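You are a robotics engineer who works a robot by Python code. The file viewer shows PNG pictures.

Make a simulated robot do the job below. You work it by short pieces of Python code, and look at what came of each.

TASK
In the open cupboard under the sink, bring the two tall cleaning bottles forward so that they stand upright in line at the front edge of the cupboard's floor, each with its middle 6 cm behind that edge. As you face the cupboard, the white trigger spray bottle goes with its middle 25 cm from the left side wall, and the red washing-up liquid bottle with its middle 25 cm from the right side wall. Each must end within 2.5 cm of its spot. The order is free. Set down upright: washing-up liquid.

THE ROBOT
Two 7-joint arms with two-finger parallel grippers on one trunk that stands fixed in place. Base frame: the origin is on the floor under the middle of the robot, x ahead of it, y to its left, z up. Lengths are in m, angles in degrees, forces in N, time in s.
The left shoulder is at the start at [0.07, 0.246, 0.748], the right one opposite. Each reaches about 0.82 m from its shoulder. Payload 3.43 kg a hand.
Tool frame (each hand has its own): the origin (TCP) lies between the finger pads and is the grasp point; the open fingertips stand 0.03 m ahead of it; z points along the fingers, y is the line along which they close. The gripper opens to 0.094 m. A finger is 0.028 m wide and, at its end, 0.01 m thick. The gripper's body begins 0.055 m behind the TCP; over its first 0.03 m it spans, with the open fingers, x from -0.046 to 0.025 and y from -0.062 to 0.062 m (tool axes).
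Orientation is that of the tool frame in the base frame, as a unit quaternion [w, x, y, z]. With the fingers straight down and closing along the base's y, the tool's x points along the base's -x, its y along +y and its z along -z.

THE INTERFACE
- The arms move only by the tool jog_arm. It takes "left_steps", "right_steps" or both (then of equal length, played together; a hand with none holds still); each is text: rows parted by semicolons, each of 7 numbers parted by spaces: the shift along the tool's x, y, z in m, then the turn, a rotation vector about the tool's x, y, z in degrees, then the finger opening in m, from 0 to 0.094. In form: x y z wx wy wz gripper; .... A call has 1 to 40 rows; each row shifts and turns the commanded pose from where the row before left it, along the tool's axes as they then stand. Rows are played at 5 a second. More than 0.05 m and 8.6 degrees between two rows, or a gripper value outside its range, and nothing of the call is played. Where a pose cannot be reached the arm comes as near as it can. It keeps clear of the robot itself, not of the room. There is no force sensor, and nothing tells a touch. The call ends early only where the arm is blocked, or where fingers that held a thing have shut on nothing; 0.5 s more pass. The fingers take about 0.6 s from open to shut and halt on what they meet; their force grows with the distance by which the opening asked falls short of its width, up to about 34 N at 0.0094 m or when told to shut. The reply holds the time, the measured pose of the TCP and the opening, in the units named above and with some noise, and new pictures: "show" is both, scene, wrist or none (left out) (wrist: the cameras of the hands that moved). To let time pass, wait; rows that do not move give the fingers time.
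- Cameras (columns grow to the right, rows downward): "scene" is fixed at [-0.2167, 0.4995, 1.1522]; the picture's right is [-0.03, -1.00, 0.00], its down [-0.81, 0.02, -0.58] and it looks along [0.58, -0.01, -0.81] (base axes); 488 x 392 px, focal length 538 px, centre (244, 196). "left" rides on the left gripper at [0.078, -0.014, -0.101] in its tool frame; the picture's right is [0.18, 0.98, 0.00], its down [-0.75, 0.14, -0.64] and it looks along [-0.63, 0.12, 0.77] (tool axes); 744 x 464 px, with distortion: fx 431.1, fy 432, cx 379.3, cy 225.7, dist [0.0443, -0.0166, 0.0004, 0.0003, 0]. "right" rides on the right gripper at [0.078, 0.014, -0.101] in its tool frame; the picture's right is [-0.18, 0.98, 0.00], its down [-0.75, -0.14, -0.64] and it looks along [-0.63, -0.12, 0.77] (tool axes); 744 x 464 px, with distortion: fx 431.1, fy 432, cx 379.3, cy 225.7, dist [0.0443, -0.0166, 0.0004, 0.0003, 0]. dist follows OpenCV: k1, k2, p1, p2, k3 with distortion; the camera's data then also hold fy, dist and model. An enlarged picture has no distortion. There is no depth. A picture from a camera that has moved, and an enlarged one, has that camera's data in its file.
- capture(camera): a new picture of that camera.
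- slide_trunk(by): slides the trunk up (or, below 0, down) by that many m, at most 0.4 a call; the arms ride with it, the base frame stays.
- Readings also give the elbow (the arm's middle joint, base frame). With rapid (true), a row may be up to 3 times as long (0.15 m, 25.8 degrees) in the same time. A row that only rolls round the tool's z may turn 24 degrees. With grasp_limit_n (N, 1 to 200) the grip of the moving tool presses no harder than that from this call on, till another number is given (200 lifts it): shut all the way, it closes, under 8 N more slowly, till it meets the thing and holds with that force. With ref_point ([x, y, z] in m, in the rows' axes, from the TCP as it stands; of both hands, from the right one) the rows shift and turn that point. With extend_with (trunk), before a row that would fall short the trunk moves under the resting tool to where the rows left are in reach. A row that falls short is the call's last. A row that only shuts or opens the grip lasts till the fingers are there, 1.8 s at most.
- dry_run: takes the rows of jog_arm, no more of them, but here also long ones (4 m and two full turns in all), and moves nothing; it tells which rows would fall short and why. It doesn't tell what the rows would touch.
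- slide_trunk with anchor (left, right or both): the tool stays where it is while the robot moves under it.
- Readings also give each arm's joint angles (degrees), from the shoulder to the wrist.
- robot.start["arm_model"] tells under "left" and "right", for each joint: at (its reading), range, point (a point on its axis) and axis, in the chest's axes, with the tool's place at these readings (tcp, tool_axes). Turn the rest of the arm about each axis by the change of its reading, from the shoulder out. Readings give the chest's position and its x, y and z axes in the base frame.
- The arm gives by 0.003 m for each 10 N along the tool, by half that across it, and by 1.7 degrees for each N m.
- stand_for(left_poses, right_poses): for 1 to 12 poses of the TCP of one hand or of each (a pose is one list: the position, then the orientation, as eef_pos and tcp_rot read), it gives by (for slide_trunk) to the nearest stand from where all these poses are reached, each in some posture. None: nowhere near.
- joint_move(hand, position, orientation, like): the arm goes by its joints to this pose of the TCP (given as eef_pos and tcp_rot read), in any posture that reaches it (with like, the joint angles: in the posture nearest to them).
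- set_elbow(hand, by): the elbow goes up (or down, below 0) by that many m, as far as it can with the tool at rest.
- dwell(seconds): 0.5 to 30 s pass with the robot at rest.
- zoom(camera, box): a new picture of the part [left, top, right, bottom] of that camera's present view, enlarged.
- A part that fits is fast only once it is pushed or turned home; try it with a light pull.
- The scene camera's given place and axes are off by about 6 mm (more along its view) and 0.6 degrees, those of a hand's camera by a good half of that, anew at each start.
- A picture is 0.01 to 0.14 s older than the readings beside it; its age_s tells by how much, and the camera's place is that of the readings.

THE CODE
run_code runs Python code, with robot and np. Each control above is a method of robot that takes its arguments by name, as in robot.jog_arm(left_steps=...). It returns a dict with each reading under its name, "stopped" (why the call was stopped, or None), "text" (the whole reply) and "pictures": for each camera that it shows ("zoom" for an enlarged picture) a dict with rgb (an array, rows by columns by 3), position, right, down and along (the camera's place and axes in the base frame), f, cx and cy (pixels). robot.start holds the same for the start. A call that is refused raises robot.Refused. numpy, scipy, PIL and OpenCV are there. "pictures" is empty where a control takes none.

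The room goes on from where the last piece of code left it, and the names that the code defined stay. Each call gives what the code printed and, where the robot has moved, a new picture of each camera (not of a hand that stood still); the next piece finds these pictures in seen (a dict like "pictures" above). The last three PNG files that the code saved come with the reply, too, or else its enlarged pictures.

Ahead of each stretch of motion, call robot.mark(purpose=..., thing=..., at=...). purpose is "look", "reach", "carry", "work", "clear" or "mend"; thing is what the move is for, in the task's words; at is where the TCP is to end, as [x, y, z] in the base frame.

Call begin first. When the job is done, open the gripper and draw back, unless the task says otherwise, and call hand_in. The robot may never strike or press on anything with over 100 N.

Request:
begin()

```text
The code runs in /workdir/runs/start0.
time: 0.0
left_eef_pos: [0.3065, 0.3812, 0.4315]
left_tcp_rot: [0.0, 0.0, 1.0, 0.0]
left_grip_width: 0.094
left_joint angles: [143.8, 17.6, -23.8, 134.3, 9.8, -6.9, -35.6]
left_elbow: [0.2536, 0.3461, 0.9494]
right_eef_pos: [0.2916, 0.0373, 0.4598]
right_tcp_rot: [0.0, 0.0, 1.0, -0.001]
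right_grip_width: 0.094
right_joint angles: [130.8, -10.9, 49.7, 118.6, 109.2, 40.6, -92.3]
right_elbow: [0.2926, -0.1721, 0.9173]
trunk travel left (down, up): [-0.328, 0.512]
chest position: [0.0001, 0.0004, 0.7479]
chest axes: [[1.0, 0.0002, -0.0001], [-0.0002, 1.0, -0.0002], [0.0001, 0.0002, 1.0]]
at 0 s; pictures: scene, right, left
```

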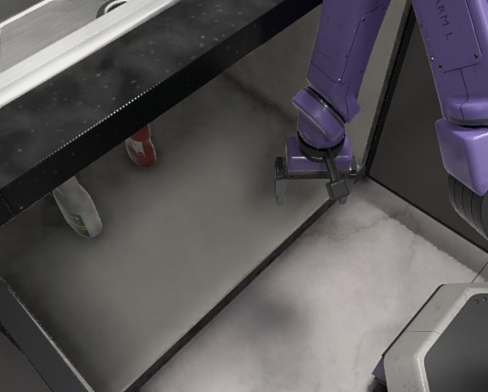

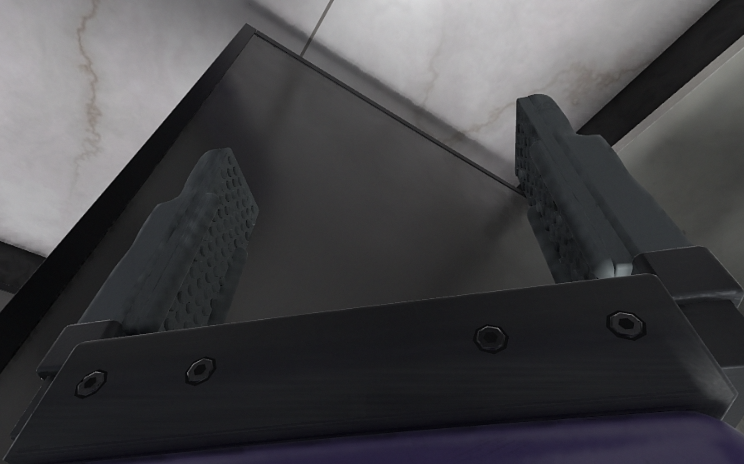

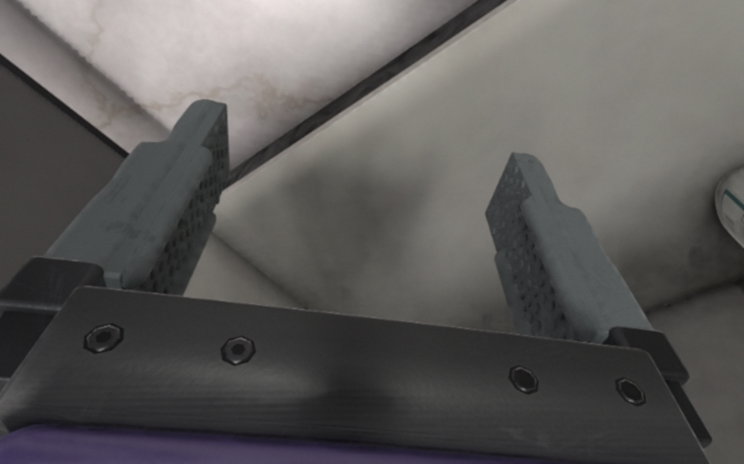

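```python
import json
print(robot.start.keys())
print(robot.start['arm_model'])
for k,v in robot.start['pictures'].items():
    print(k,{a:(b if a!='rgb' else b.shape) for a,b in v.items()})
from PIL import Image
im=Image.fromarray(robot.start['pictures']['scene']['rgb'])
im.resize((488*3,392*3),Image.LANCZOS).save('s.png')
```

```text
dict_keys(['stopped', 'text', 'time', 'left_eef_pos', 'left_tcp_rot', 'left_grip_width', 'left_joint angles', 'left_elbow', 'right_eef_pos', 'right_tcp_rot', 'right_grip_width', 'right_joint angles', 'right_elbow', 'trunk travel left (down, up)', 'chest position', 'chest axes', 'pictures', 'arm_model'])
{'left': {'at': [143.77, 17.64, -23.79, 134.3, 9.81, -6.95, -35.57], 'range': [[-66.0, 170.0], [-23.0, 147.0], [-147.0, 147.0], [2.0, 144.0], [-164.0, 164.0], [-164.0, 164.0], [-172.0, 172.0]], 'point': [[0.0699, 0.1769, 0.0001], [0.0699, 0.2462, 0.0001], [0.1188, 0.2725, 0.0669], [0.2527, 0.3453, 0.2038], [0.2874, 0.3665, 0.1004], [0.3063, 0.381, -0.1258], [0.3063, 0.381, -0.1808]], 'axis': [[0.0, -1.0, -0.0002], [-0.8068, -0.0001, 0.5909], [-0.5631, -0.3029, -0.7689], [-0.4893, 0.872, 0.0149], [-0.0833, -0.0637, 0.9945], [0.5039, -0.7043, 0.5], [0.0, -0.0002, 1.0]], 'slides': [False, False, False, False, False, False, False], 'tcp': [0.3063, 0.381, -0.3158], 'tool_axes': [[-1.0, -0.0003, 0.0], [-0.0003, 1.0, 0.0002], [0.0, 0.0002, -1.0]]}, 'right': {'at': [130.76, -10.94, 49.72, 118.57, 109.18, 40.57, -92.3], 'range': [[-66.0, 170.0], [-23.0, 147.0], [-147.0, 147.0], [2.0, 144.0], [-164.0, 164.0], [-164.0, 164.0], [-172.0, 172.0]], 'point': [[0.0699, -0.1772, 0.0], [0.0699, -0.2464, 0.0], [0.1345, -0.2299, 0.0557], [0.2945, -0.1693, 0.1684], [0.3096, -0.093, 0.0891], [0.2911, 0.036, -0.0973], [0.2911, 0.036, -0.1523]], 'axis': [[0.0, -1.0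, -0.0002], [0.653, 0.0001, -0.7573], [0.7436, 0.1897, 0.6412], [-0.5911, 0.6346, 0.4978], [-0.0812, 0.5672, -0.8196], [-0.8651, 0.0349, -0.5004], [0.0003, 0.0004, -1.0]], 'slides': [False, False, False, False, False, False, False], 'tcp': [0.2912, 0.0361, -0.2873], 'tool_axes': [[-1.0, 0.0, -0.0003], [0.0, 1.0, 0.0004], [0.0003, 0.0004, -1.0]]}}
scene {'position': array([-0.2167,  0.4995,  1.1522]), 'right': array([-0.025 , -0.9997,  0.    ]), 'down': array([-0.8133,  0.0204, -0.5814]), 'along': array([ 0.5812, -0.0146, -0.8136]), 'f': 538.5, 'cx': 244.0, 'cy': 196.0, 'age_s': 0.037, 'rgb': (392, 488, 3)}
right {'position': array([0.2144, 0.0507, 0.5618]), 'right': array([ 1.858e-01,  9.826e-01, -1.000e-04]), 'down': array([ 0.7539, -0.1425,  0.6414]), 'along': array([ 0.6303, -0.1192, -0.7672]), 'f': 431.1, 'cx': 379.3, 'cy': 225.7, 'fy': 432.0, 'dist': array([ 0.0443, -0.0166,  0.0004,  0.0003,  0.    ]), 'model': 'radial', 'age_s': 0.028, 'rgb': (464, 744, 3)}
left {'position': array([0.2281, 0.367 , 0.5327]), 'right': array([-0.1858,  0.9826, -0.0014]), 'down': array([0.753 , 0.1433, 0.6422]), 'along': array([ 0.6313,  0.1183, -0.7664]), 'f': 431.1, 'cx': 379.3, 'cy': 225.7, 'fy': 432.0, 'dist': array([ 0.0443, -0.0166,  0.0004,  0.0003,  0.    ]), 'model': 'radial', 'age_s': 0.045, 'rgb': (464, 744, 3)}
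at 0 s; pictures: s.png
```

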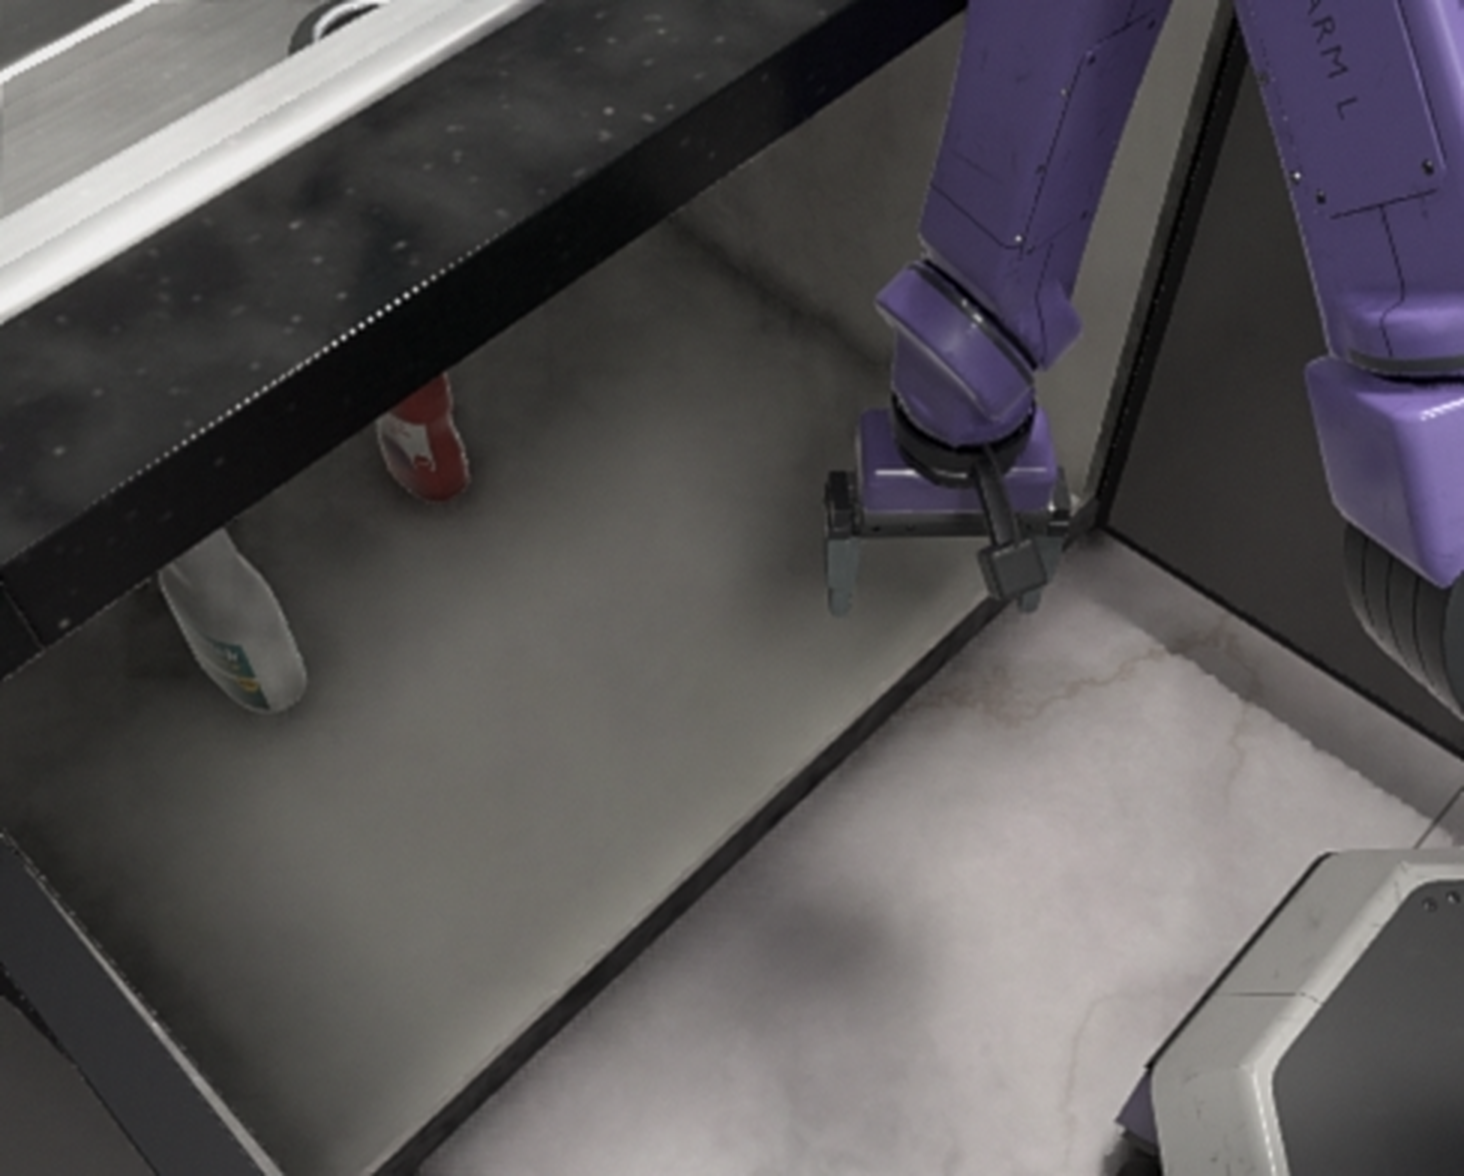

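```python
import cv2
def Z(cam,box,name=None,gain=1.0):
    r=robot.zoom(camera=cam,box=box); p=r['pictures']['zoom']
    if name:
        a=p['rgb'].astype(float)
        if gain!=1: a=255*(a/255)**(1/gain)
        Image.fromarray(a.astype(np.uint8)).save(name)
    print({a:(b if a!='rgb' else b.shape) for a,b in p.items()})
    return p
z1=Z('scene',[30,100,190,260],'z1.png',1.4)
z2=Z('scene',[300,110,420,230],'z2.png',1.4)
z3=Z('scene',[0,240,170,392],'z3.png',1.4)
```

```text
{'position': array([-0.2167,  0.4995,  1.1522]), 'right': array([-0.025 , -0.9997,  0.    ]), 'down': array([-0.8133,  0.0204, -0.5814]), 'along': array([ 0.5812, -0.0146, -0.8136]), 'f': 1319.3, 'cx': 572.3, 'cy': 235.2, 'age_s': 0.037, 'rgb': (392, 488, 3)}
{'position': array([-0.2167,  0.4995,  1.1522]), 'right': array([-0.025 , -0.9997,  0.    ]), 'down': array([-0.8133,  0.0204, -0.5814]), 'along': array([ 0.5812, -0.0146, -0.8136]), 'f': 1759.1, 'cx': -134.9, 'cy': 280.9, 'age_s': 0.037, 'rgb': (392, 488, 3)}
{'position': array([-0.2167,  0.4995,  1.1522]), 'right': array([-0.025 , -0.9997,  0.    ]), 'down': array([-0.8133,  0.0204, -0.5814]), 'along': array([ 0.5812, -0.0146, -0.8136]), 'f': 1388.8, 'cx': 629.3, 'cy': -113.5, 'age_s': 0.037, 'rgb': (392, 488, 3)}
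at 0 s; pictures: z1.png, z2.png, z3.png
```

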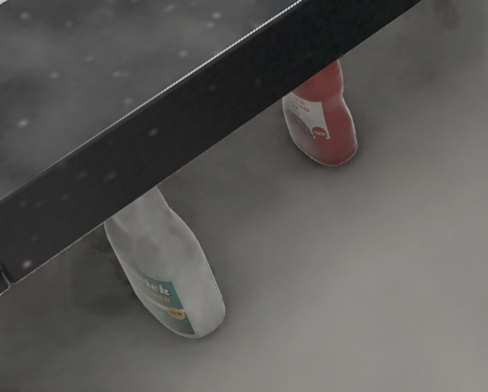

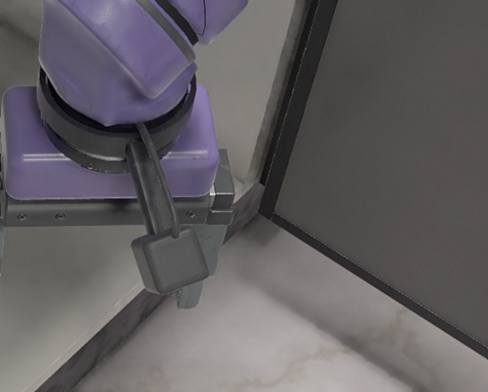

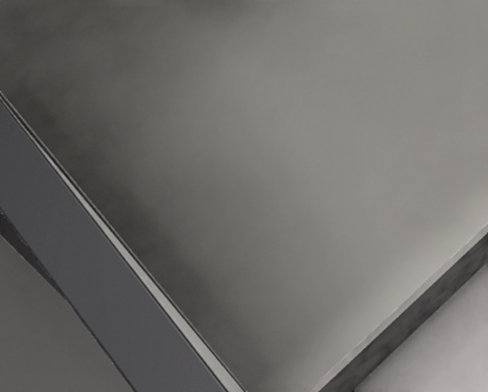

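```python
def ray(p,u,v):
    if 'dist' in p:
        K=np.array([[p['f'],0,p['cx']],[0,p.get('fy',p['f']),p['cy']],[0,0,1]])
        x,y=cv2.undistortPoints(np.array([[[u,v]]],float),K,np.array(p['dist'],float))[0,0]
    else:
        x,y=(u-p['cx'])/p['f'],(v-p['cy'])/p.get('fy',p['f'])
    d=p['along']+x*p['right']+y*p['down']
    return np.array(p['position']),d/np.linalg.norm(d)
def onz(p,u,v,z):
    o,d=ray(p,u,v); return o+d*(z-o[2])/d[2]
def proj(p,P):
    q=np.array(P)-p['position']; z=q@p['along']; x=q@p['right']/z; y=q@p['down']/z
    if 'dist' in p:
        k1,k2,p1,p2,k3=p['dist']; r2=x*x+y*y; s=1+k1*r2+k2*r2*r2+k3*r2**3
        x,y=x*s+2*p1*x*y+p2*(r2+2*x*x), y*s+p1*(r2+2*y*y)+2*p2*x*y
    return np.array([p['cx']+p['f']*x,p['cy']+p.get('fy',p['f'])*y])
def tri(*obs):
    A=np.zeros((3,3));b=np.zeros(3);R=[]
    for p,u,v in obs:
        o,d=ray(p,u,v);M=np.eye(3)-np.outer(d,d);A+=M;b+=M@o;R.append((o,M))
    X=np.linalg.solve(A,b)
    return X,[float(np.linalg.norm(M@(X-o))) for o,M in R]
def save(p,name,gain=1.0,scale=1):
    a=p['rgb'].astype(float)
    if gain!=1: a=255*(a/255)**(1/gain)
    im=Image.fromarray(a.astype(np.uint8))
    if scale!=1: im=im.resize((int(im.width*scale),int(im.height*scale)),Image.LANCZOS)
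    im.save(name)
S0=robot.start['pictures']['scene'];L0=robot.start['pictures']['left'];R0=robot.start['pictures']['right']
save(L0,'a.png',1.5,2);save(R0,'b.png',1.5,2);save(S0,'c.png',1.6,3)
```

```text
at 0 s; pictures: a.png, b.png, c.png
```

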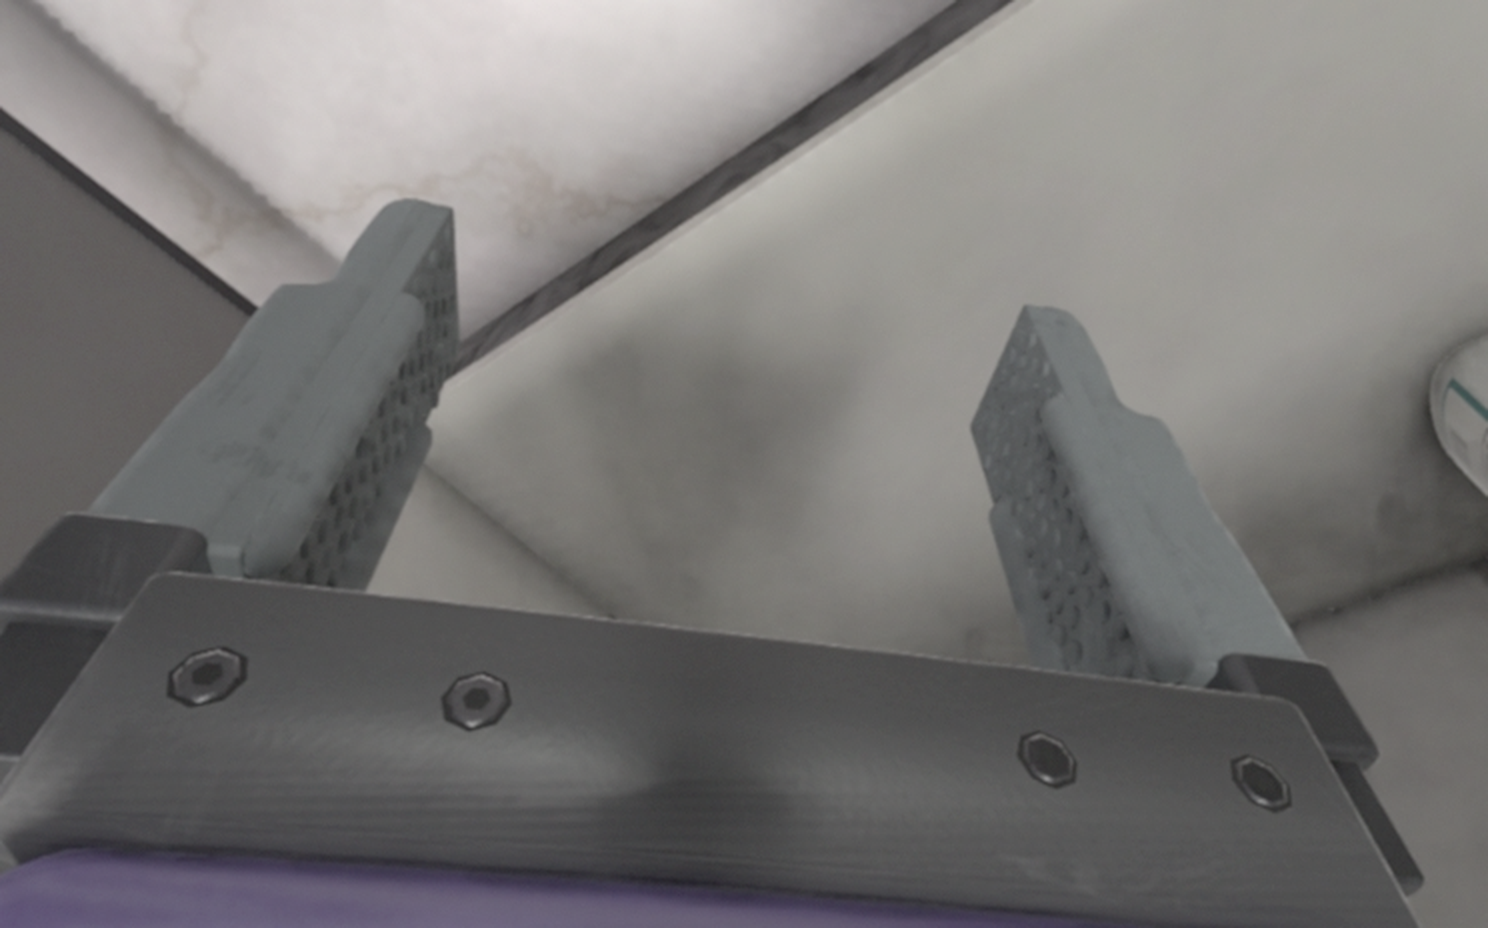

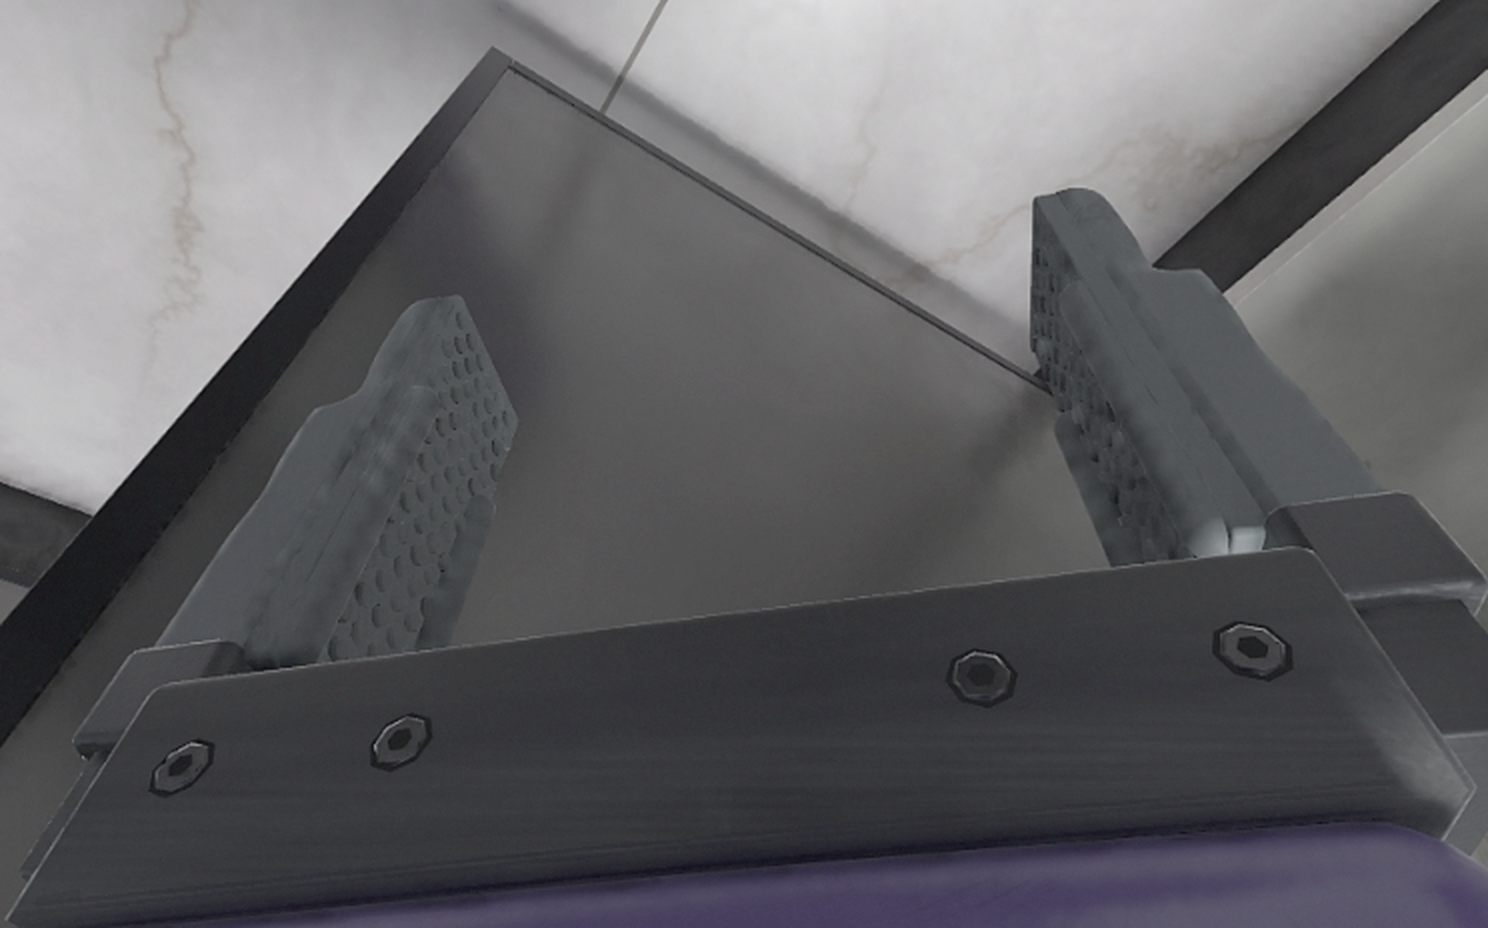

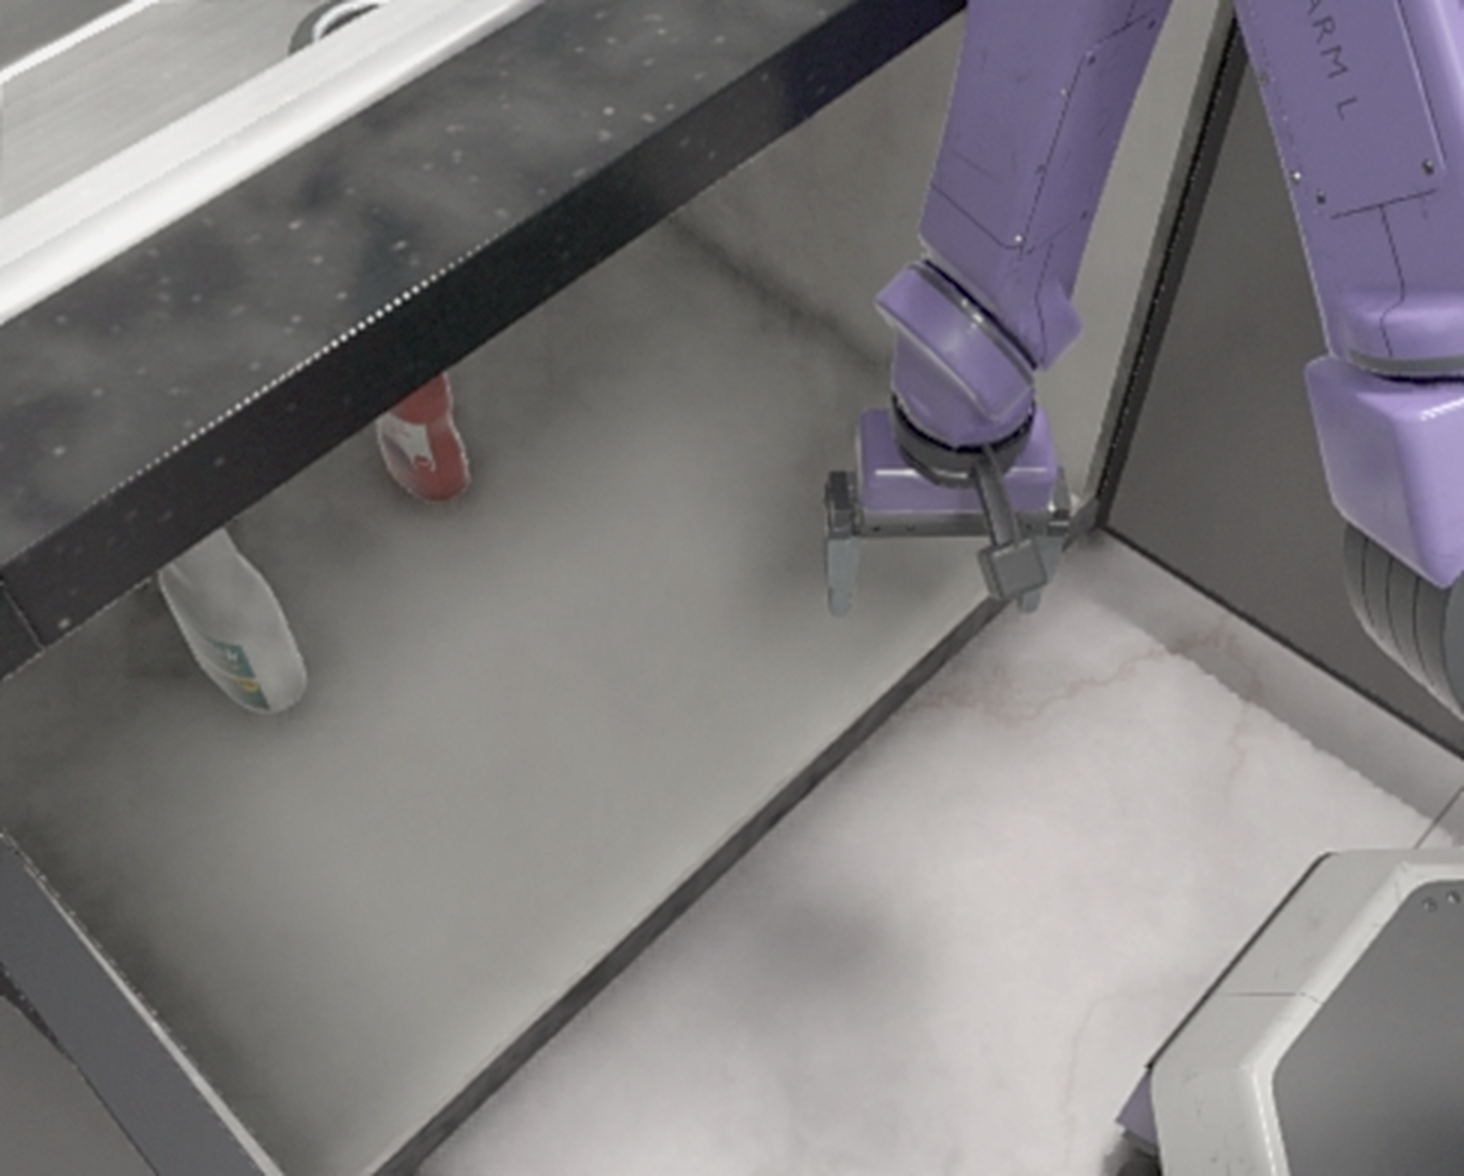

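```python
def ZS(cam,box,name,scale=2):
    r=robot.zoom(camera=cam,box=box); p=r['pictures']['zoom']
    a=p['rgb'].astype(float); lo,hi=np.percentile(a,0.5),np.percentile(a,99.5)
    a=np.clip((a-lo)/(hi-lo),0,1)*255
    im=Image.fromarray(a.astype(np.uint8)); im=im.resize((im.width*scale,im.height*scale),Image.LANCZOS); im.save(name)
    return p
zl=ZS('left',[220,0,540,200],'a.png')
zr=ZS('right',[560,0,744,180],'b.png')
zs=ZS('scene',[110,300,225,392],'c.png')
```

```text
at 0 s; pictures: a.png, b.png, c.png
```

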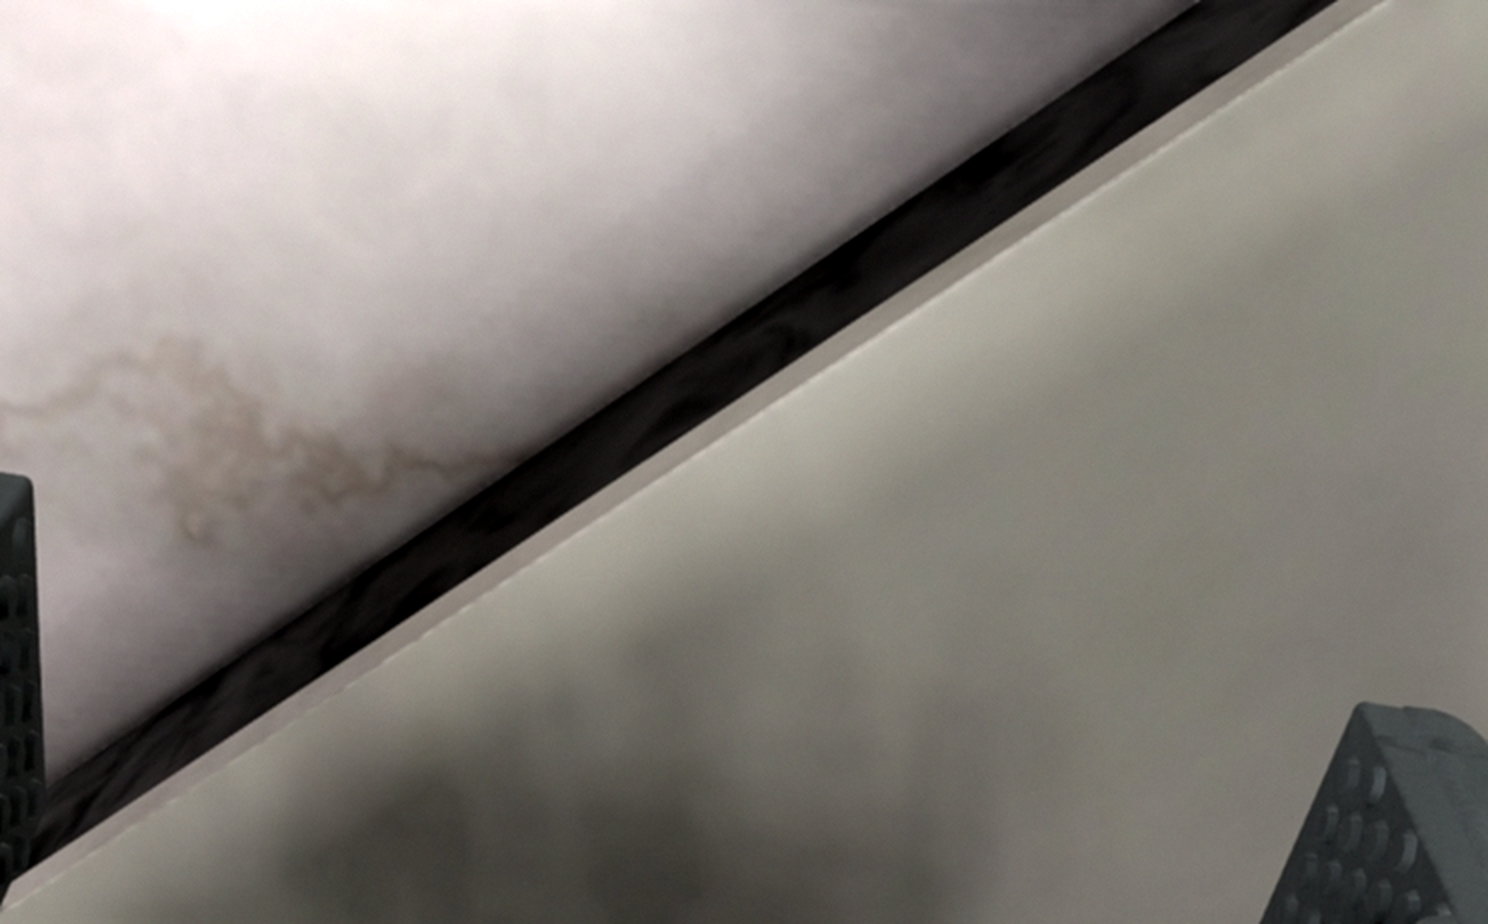

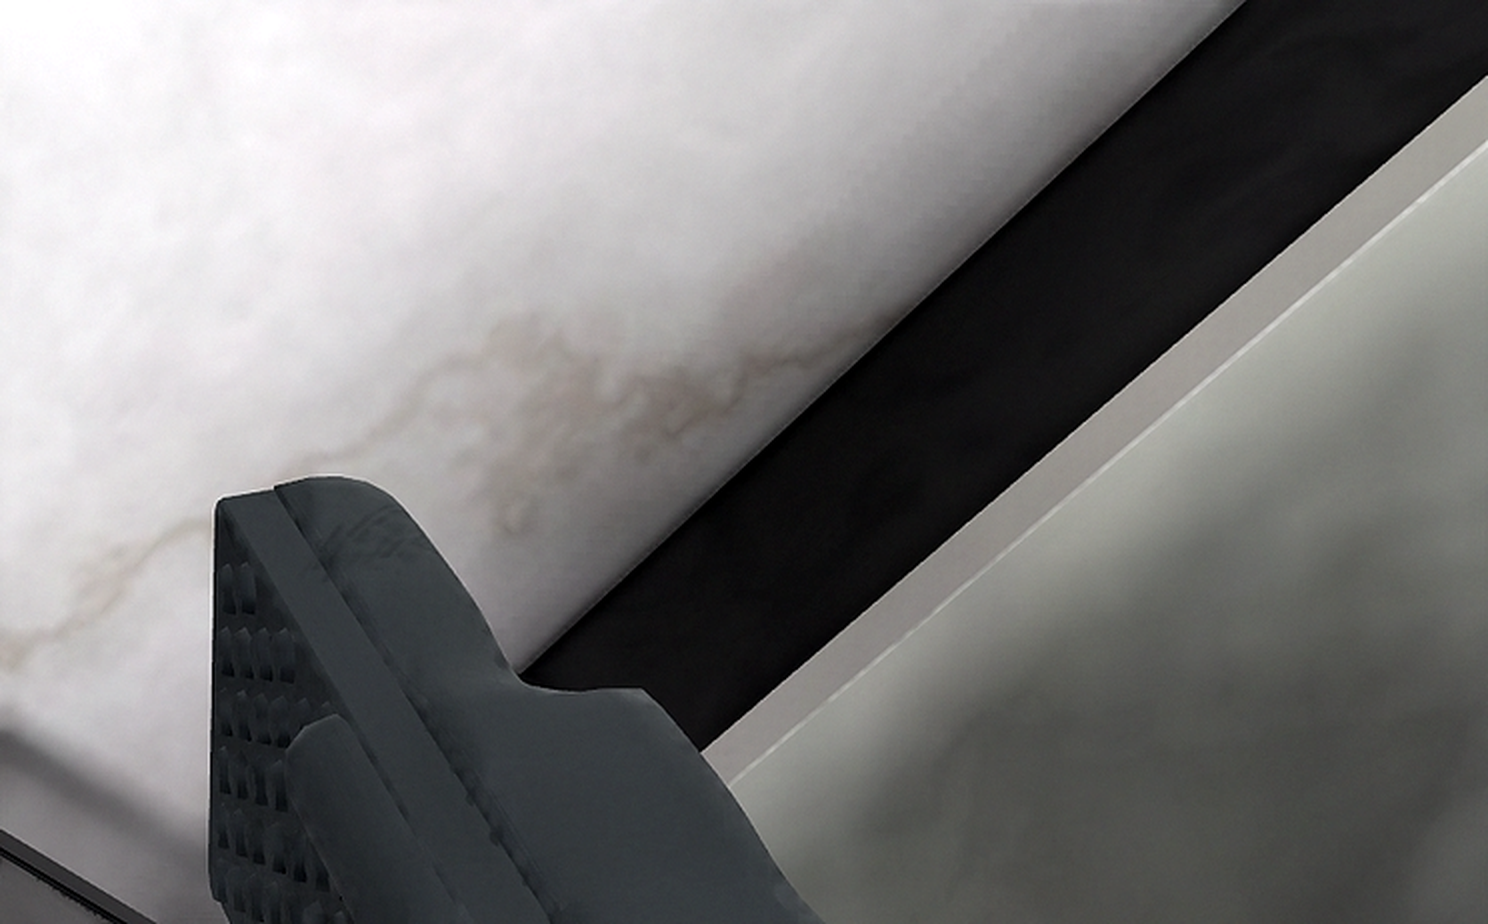

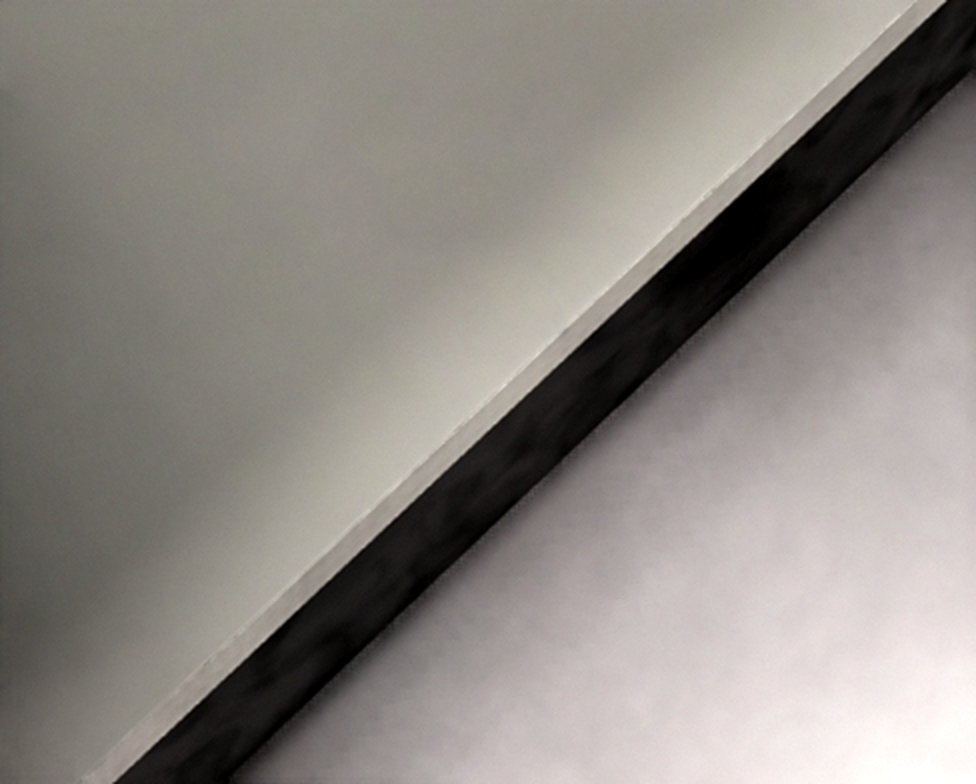

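```python
np.set_printoptions(precision=4,suppress=True)
E={'l':(zl,[(1389/2,0),(8/2,906/2)]),'r':(zr,[(1487/2,143/2),(732/2,786/2)]),'s':(zs,[(918/2,0),(81/2,781/2)])}
for z in [0.08,0.1,0.12,0.14,0.16,0.18,0.2]:
    print(z)
    for k,(p,pts) in E.items():
        A,B=[onz(p,*q,z) for q in pts]
        d=(A-B)[:2];d/=np.linalg.norm(d)
        if d[1]<0:d=-d
        n=np.array([d[1],-d[0]])
        print('  ',k,A,B,np.degrees(np.arctan2(n[1],n[0])), n@(A[:2]-[0.35,0.35]))
# floor vein check
print(tri((zl,192/2,528/2),(zr,513/2,516/2)))
print(tri((zl,515/2,462/2),(zr,885/2,325/2)))
```

```text
0.08
   l [0.3031 0.5153 0.08  ] [0.5904 0.228  0.08  ] 44.99135154298022 0.08373721719515179
   r [0.4216 0.4206 0.08  ] [0.5497 0.2938 0.08  ] 45.28134696932086 0.10056642872637414
   s [0.2767 0.5427 0.08  ] [0.0883 0.7337 0.08  ] 44.61405060276424 0.08316738204136341
0.1
   l [0.2998 0.5088 0.1   ] [0.5744 0.2342 0.1   ] 44.99135154298022 0.07676007811901998
   r [0.413  0.4052 0.1   ] [0.5358 0.2837 0.1   ] 45.281346969320836 0.08360288131885146
   s [0.2675 0.5419 0.1   ] [0.0826 0.7293 0.1   ] 44.61405060276425 0.07604973666643272
0.12
   l [0.2965 0.5022 0.12  ] [0.5583 0.2403 0.12  ] 44.99135154298022 0.06978293904288824
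   r [0.4044 0.3899 0.12  ] [0.5219 0.2736 0.12  ] 45.28134696932084 0.06663933391132869
   s [0.2583 0.5411 0.12  ] [0.0769 0.725  0.12  ] 44.61405060276426 0.06893209129150212
0.14
   l [0.2932 0.4957 0.14  ] [0.5423 0.2464 0.14  ] 44.99135154298022 0.06280579996675636
   r [0.3958 0.3745 0.14  ] [0.5079 0.2635 0.14  ] 45.281346969320836 0.04967578650380585
   s [0.2491 0.5403 0.14  ] [0.0712 0.7206 0.14  ] 44.61405060276427 0.061814445916571384
0.16
   l [0.2899 0.4891 0.16  ] [0.5263 0.2526 0.16  ] 44.99135154298022 0.055828660890624604
   r [0.3872 0.3592 0.16  ] [0.494  0.2534 0.16  ] 45.28134696932085 0.03271223909628308
   s [0.2399 0.5395 0.16  ] [0.0655 0.7162 0.16  ] 44.61405060276427 0.054696800541640625
0.18
   l [0.2866 0.4826 0.18  ] [0.5103 0.2587 0.18  ] 44.99135154298021 0.0488515218144928
   r [0.3786 0.3438 0.18  ] [0.4801 0.2433 0.18  ] 45.28134696932081 0.015748691688760377
   s [0.2307 0.5387 0.18  ] [0.0598 0.7119 0.18  ] 44.61405060276429 0.04757915516671001
0.2
   l [0.2832 0.476  0.2   ] [0.4943 0.2649 0.2   ] 44.99135154298021 0.041874382738360985
   r [0.37   0.3285 0.2   ] [0.4662 0.2332 0.2   ] 45.28134696932084 -0.0012148557187624837
   s [0.2215 0.5379 0.2   ] [0.0541 0.7075 0.2   ] 44.614050602764266 0.04046150979177913
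(array([0.5053, 0.262 , 0.007 ]), [0.00040104690445253225, 0.0004010469044525006])
(array([0.4717, 0.3486, 0.0035]), [0.0013563240215558514, 0.0013563240215559039])
at 0 s; pictures: none, as the robot has not moved
```

```python
N=np.array([1,1,0])/2**.5; T=np.array([-1,1,0])/2**.5; UP=np.array([0,0,1.])
ZF=0.113; D0=0.567
def cf(P): return np.array([P@N-D0,P@T,P[2]])
def bf(d,t,z): return N*(d+D0)+T*t+UP*z
print('right wall L',cf(onz(L0,213,232,ZF)),cf(onz(L0,308,308,ZF)))
print('right wall S',cf(onz(S0,222,73,ZF)),cf(onz(S0,295,121,ZF)))
print('back wall L',cf(onz(L0,650,312,ZF)),cf(onz(L0,740,280,ZF)))
print('white base',cf(onz(z1,200,320,ZF)),'red base',cf(onz(z1,335,150,ZF)))
def ond(p,u,v,d):
    o,r=ray(p,u,v); return o+r*((d+D0-o@N)/(r@N))
def ont(p,u,v,t):
    o,r=ray(p,u,v); return o+r*((t-o@T)/(r@T))
za=ZS('scene',[0,270,150,392],'a.png')
zb=ZS('scene',[330,120,410,185],'b.png')
zc=ZS('scene',[0,150,100,230],'c.png')
```

```text
right wall L [ 0.033  -0.2822  0.113 ] [ 0.217  -0.2803  0.113 ]
right wall S [ 0.4852 -0.2992  0.113 ] [ 0.2147 -0.3002  0.113 ]
back wall L [0.5101 0.1394 0.113 ] [0.5048 0.2566 0.113 ]
white base [0.3279 0.2757 0.113 ] red base [0.3925 0.0573 0.113 ]
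at 0 s; pictures: a.png, b.png, c.png
```

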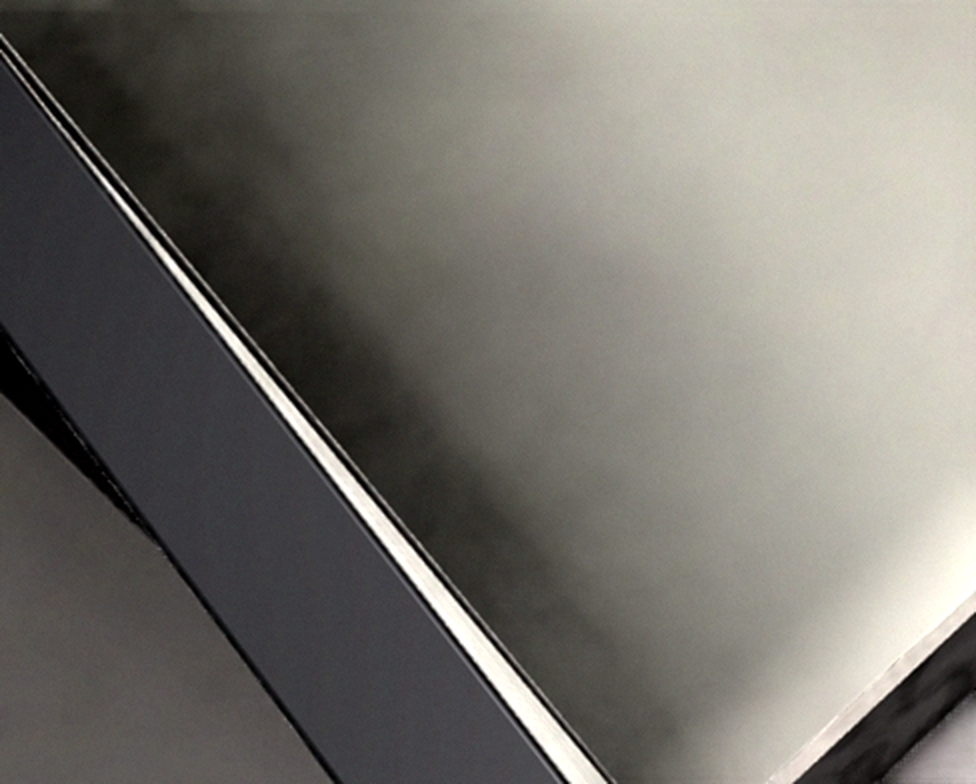

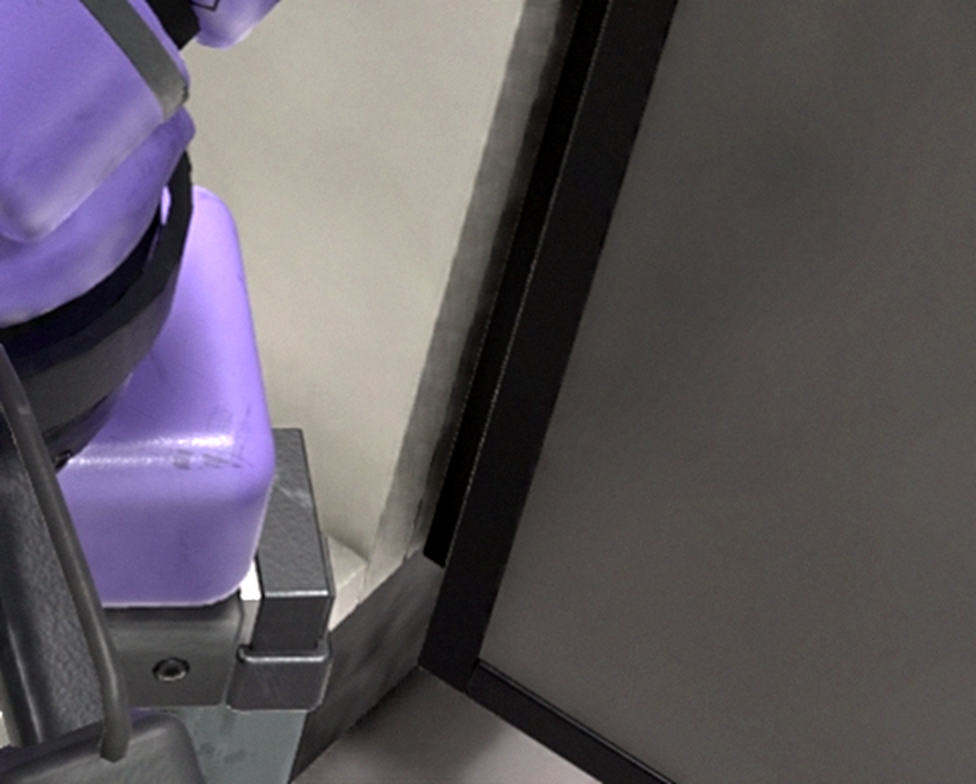

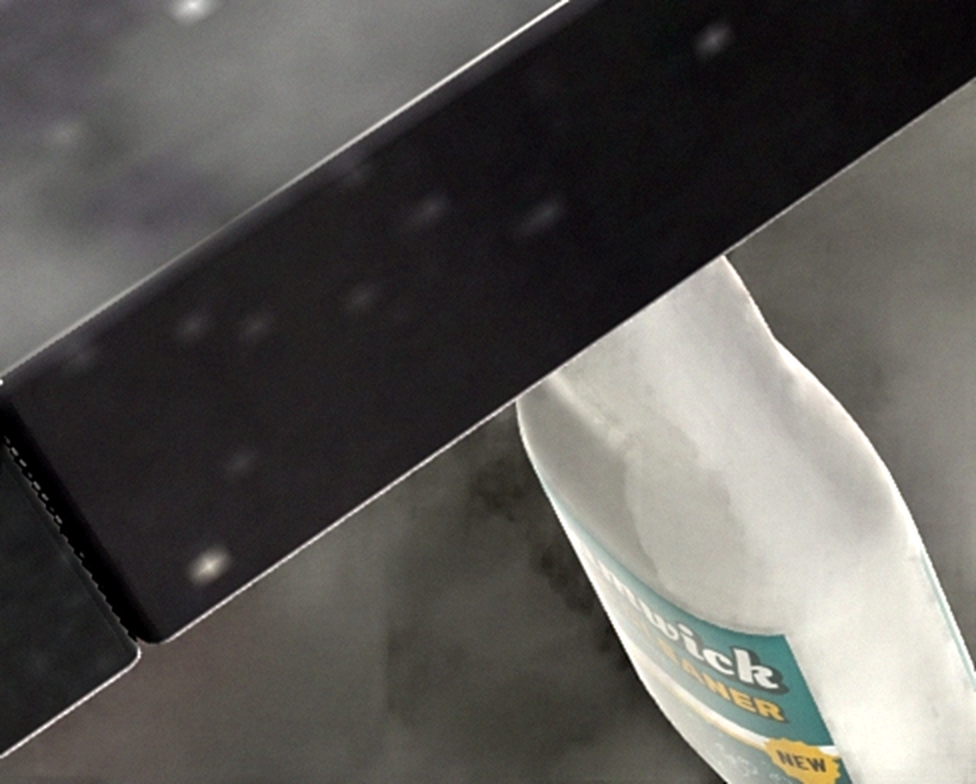

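```python
print('right corner',cf(onz(zb,367/2,563/2,ZF)), cf(ond(zb,367/2,563/2,0)), cf(ond(zb,524/2,0,0)))
print('left wall front inner edge',cf(ond(za,0,33/2,0)),cf(ond(za,620/2,783/2,0)))
print('left wall front inner edge d=-.02',cf(ond(za,0,33/2,-.02)),cf(ond(za,620/2,783/2,-.02)))
for d in [0,-0.02,-0.04]:
    print(d,'counter lower',cf(ond(zc,160/2,642/2,d)),cf(ond(S0,320,3,d)),'upper',cf(ond(zc,0,380/2,d)),cf(ond(S0,165,79,d)))
print('cam',cf(S0['position']))
for n in ['left_eef_pos','right_eef_pos','left_elbow','right_elbow']: print(n,cf(np.array(robot.start[n])))
print('shoulders',cf(np.array([.07,.246,.748])),cf(np.array([.07,-.246,.748])))
print('right door',cf(onz(R0,256,32,0.1)),cf(onz(R0,520,192,0.1)),cf(onz(S0,368,175,0.1)),cf(onz(S0,487,252,0.1)))
zd=ZS('left',[190,190,350,320],'a.png')
ze=ZS('left',[584,140,744,330],'b.png')
zf=ZS('scene',[100,100,180,180],'c.png')
```

```text
right corner [-0.0014 -0.2934  0.113 ] [ 0.     -0.2964  0.109 ] [ 0.     -0.2961  0.2753]
left wall front inner edge [0.     0.4937 0.6418] [0.     0.4896 0.2003]
left wall front inner edge d=-.02 [-0.02    0.4944  0.6696] [-0.02    0.4905  0.2521]
0 counter lower [0.     0.4484 0.7059] [ 0.     -0.03    0.7073] upper [-0.      0.4482  0.7506] [0.     0.2448 0.751 ]
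-0.02 counter lower [-0.02    0.4516  0.7302] [-0.02   -0.0008  0.7316] upper [-0.02    0.4513  0.7725] [-0.02    0.259   0.7729]
-0.04 counter lower [-0.04    0.4547  0.7545] [-0.04    0.0284  0.7558] upper [-0.04    0.4545  0.7944] [-0.04    0.2733  0.7947]
cam [-0.367   0.5064  1.1522]
left_eef_pos [-0.0807  0.0528  0.4315]
right_eef_pos [-0.3344 -0.1798  0.4598]
left_elbow [-0.1429  0.0654  0.9494]
right_elbow [-0.4818 -0.3286  0.9173]
shoulders [-0.3436  0.1245  0.748 ] [-0.6915 -0.2234  0.748 ]
right door [-0.4078 -0.295   0.1   ] [-0.0426 -0.2841  0.1   ] [-0.0269 -0.2957  0.1   ] [-0.3485 -0.3013  0.1   ]
at 0 s; pictures: a.png, b.png, c.png
```

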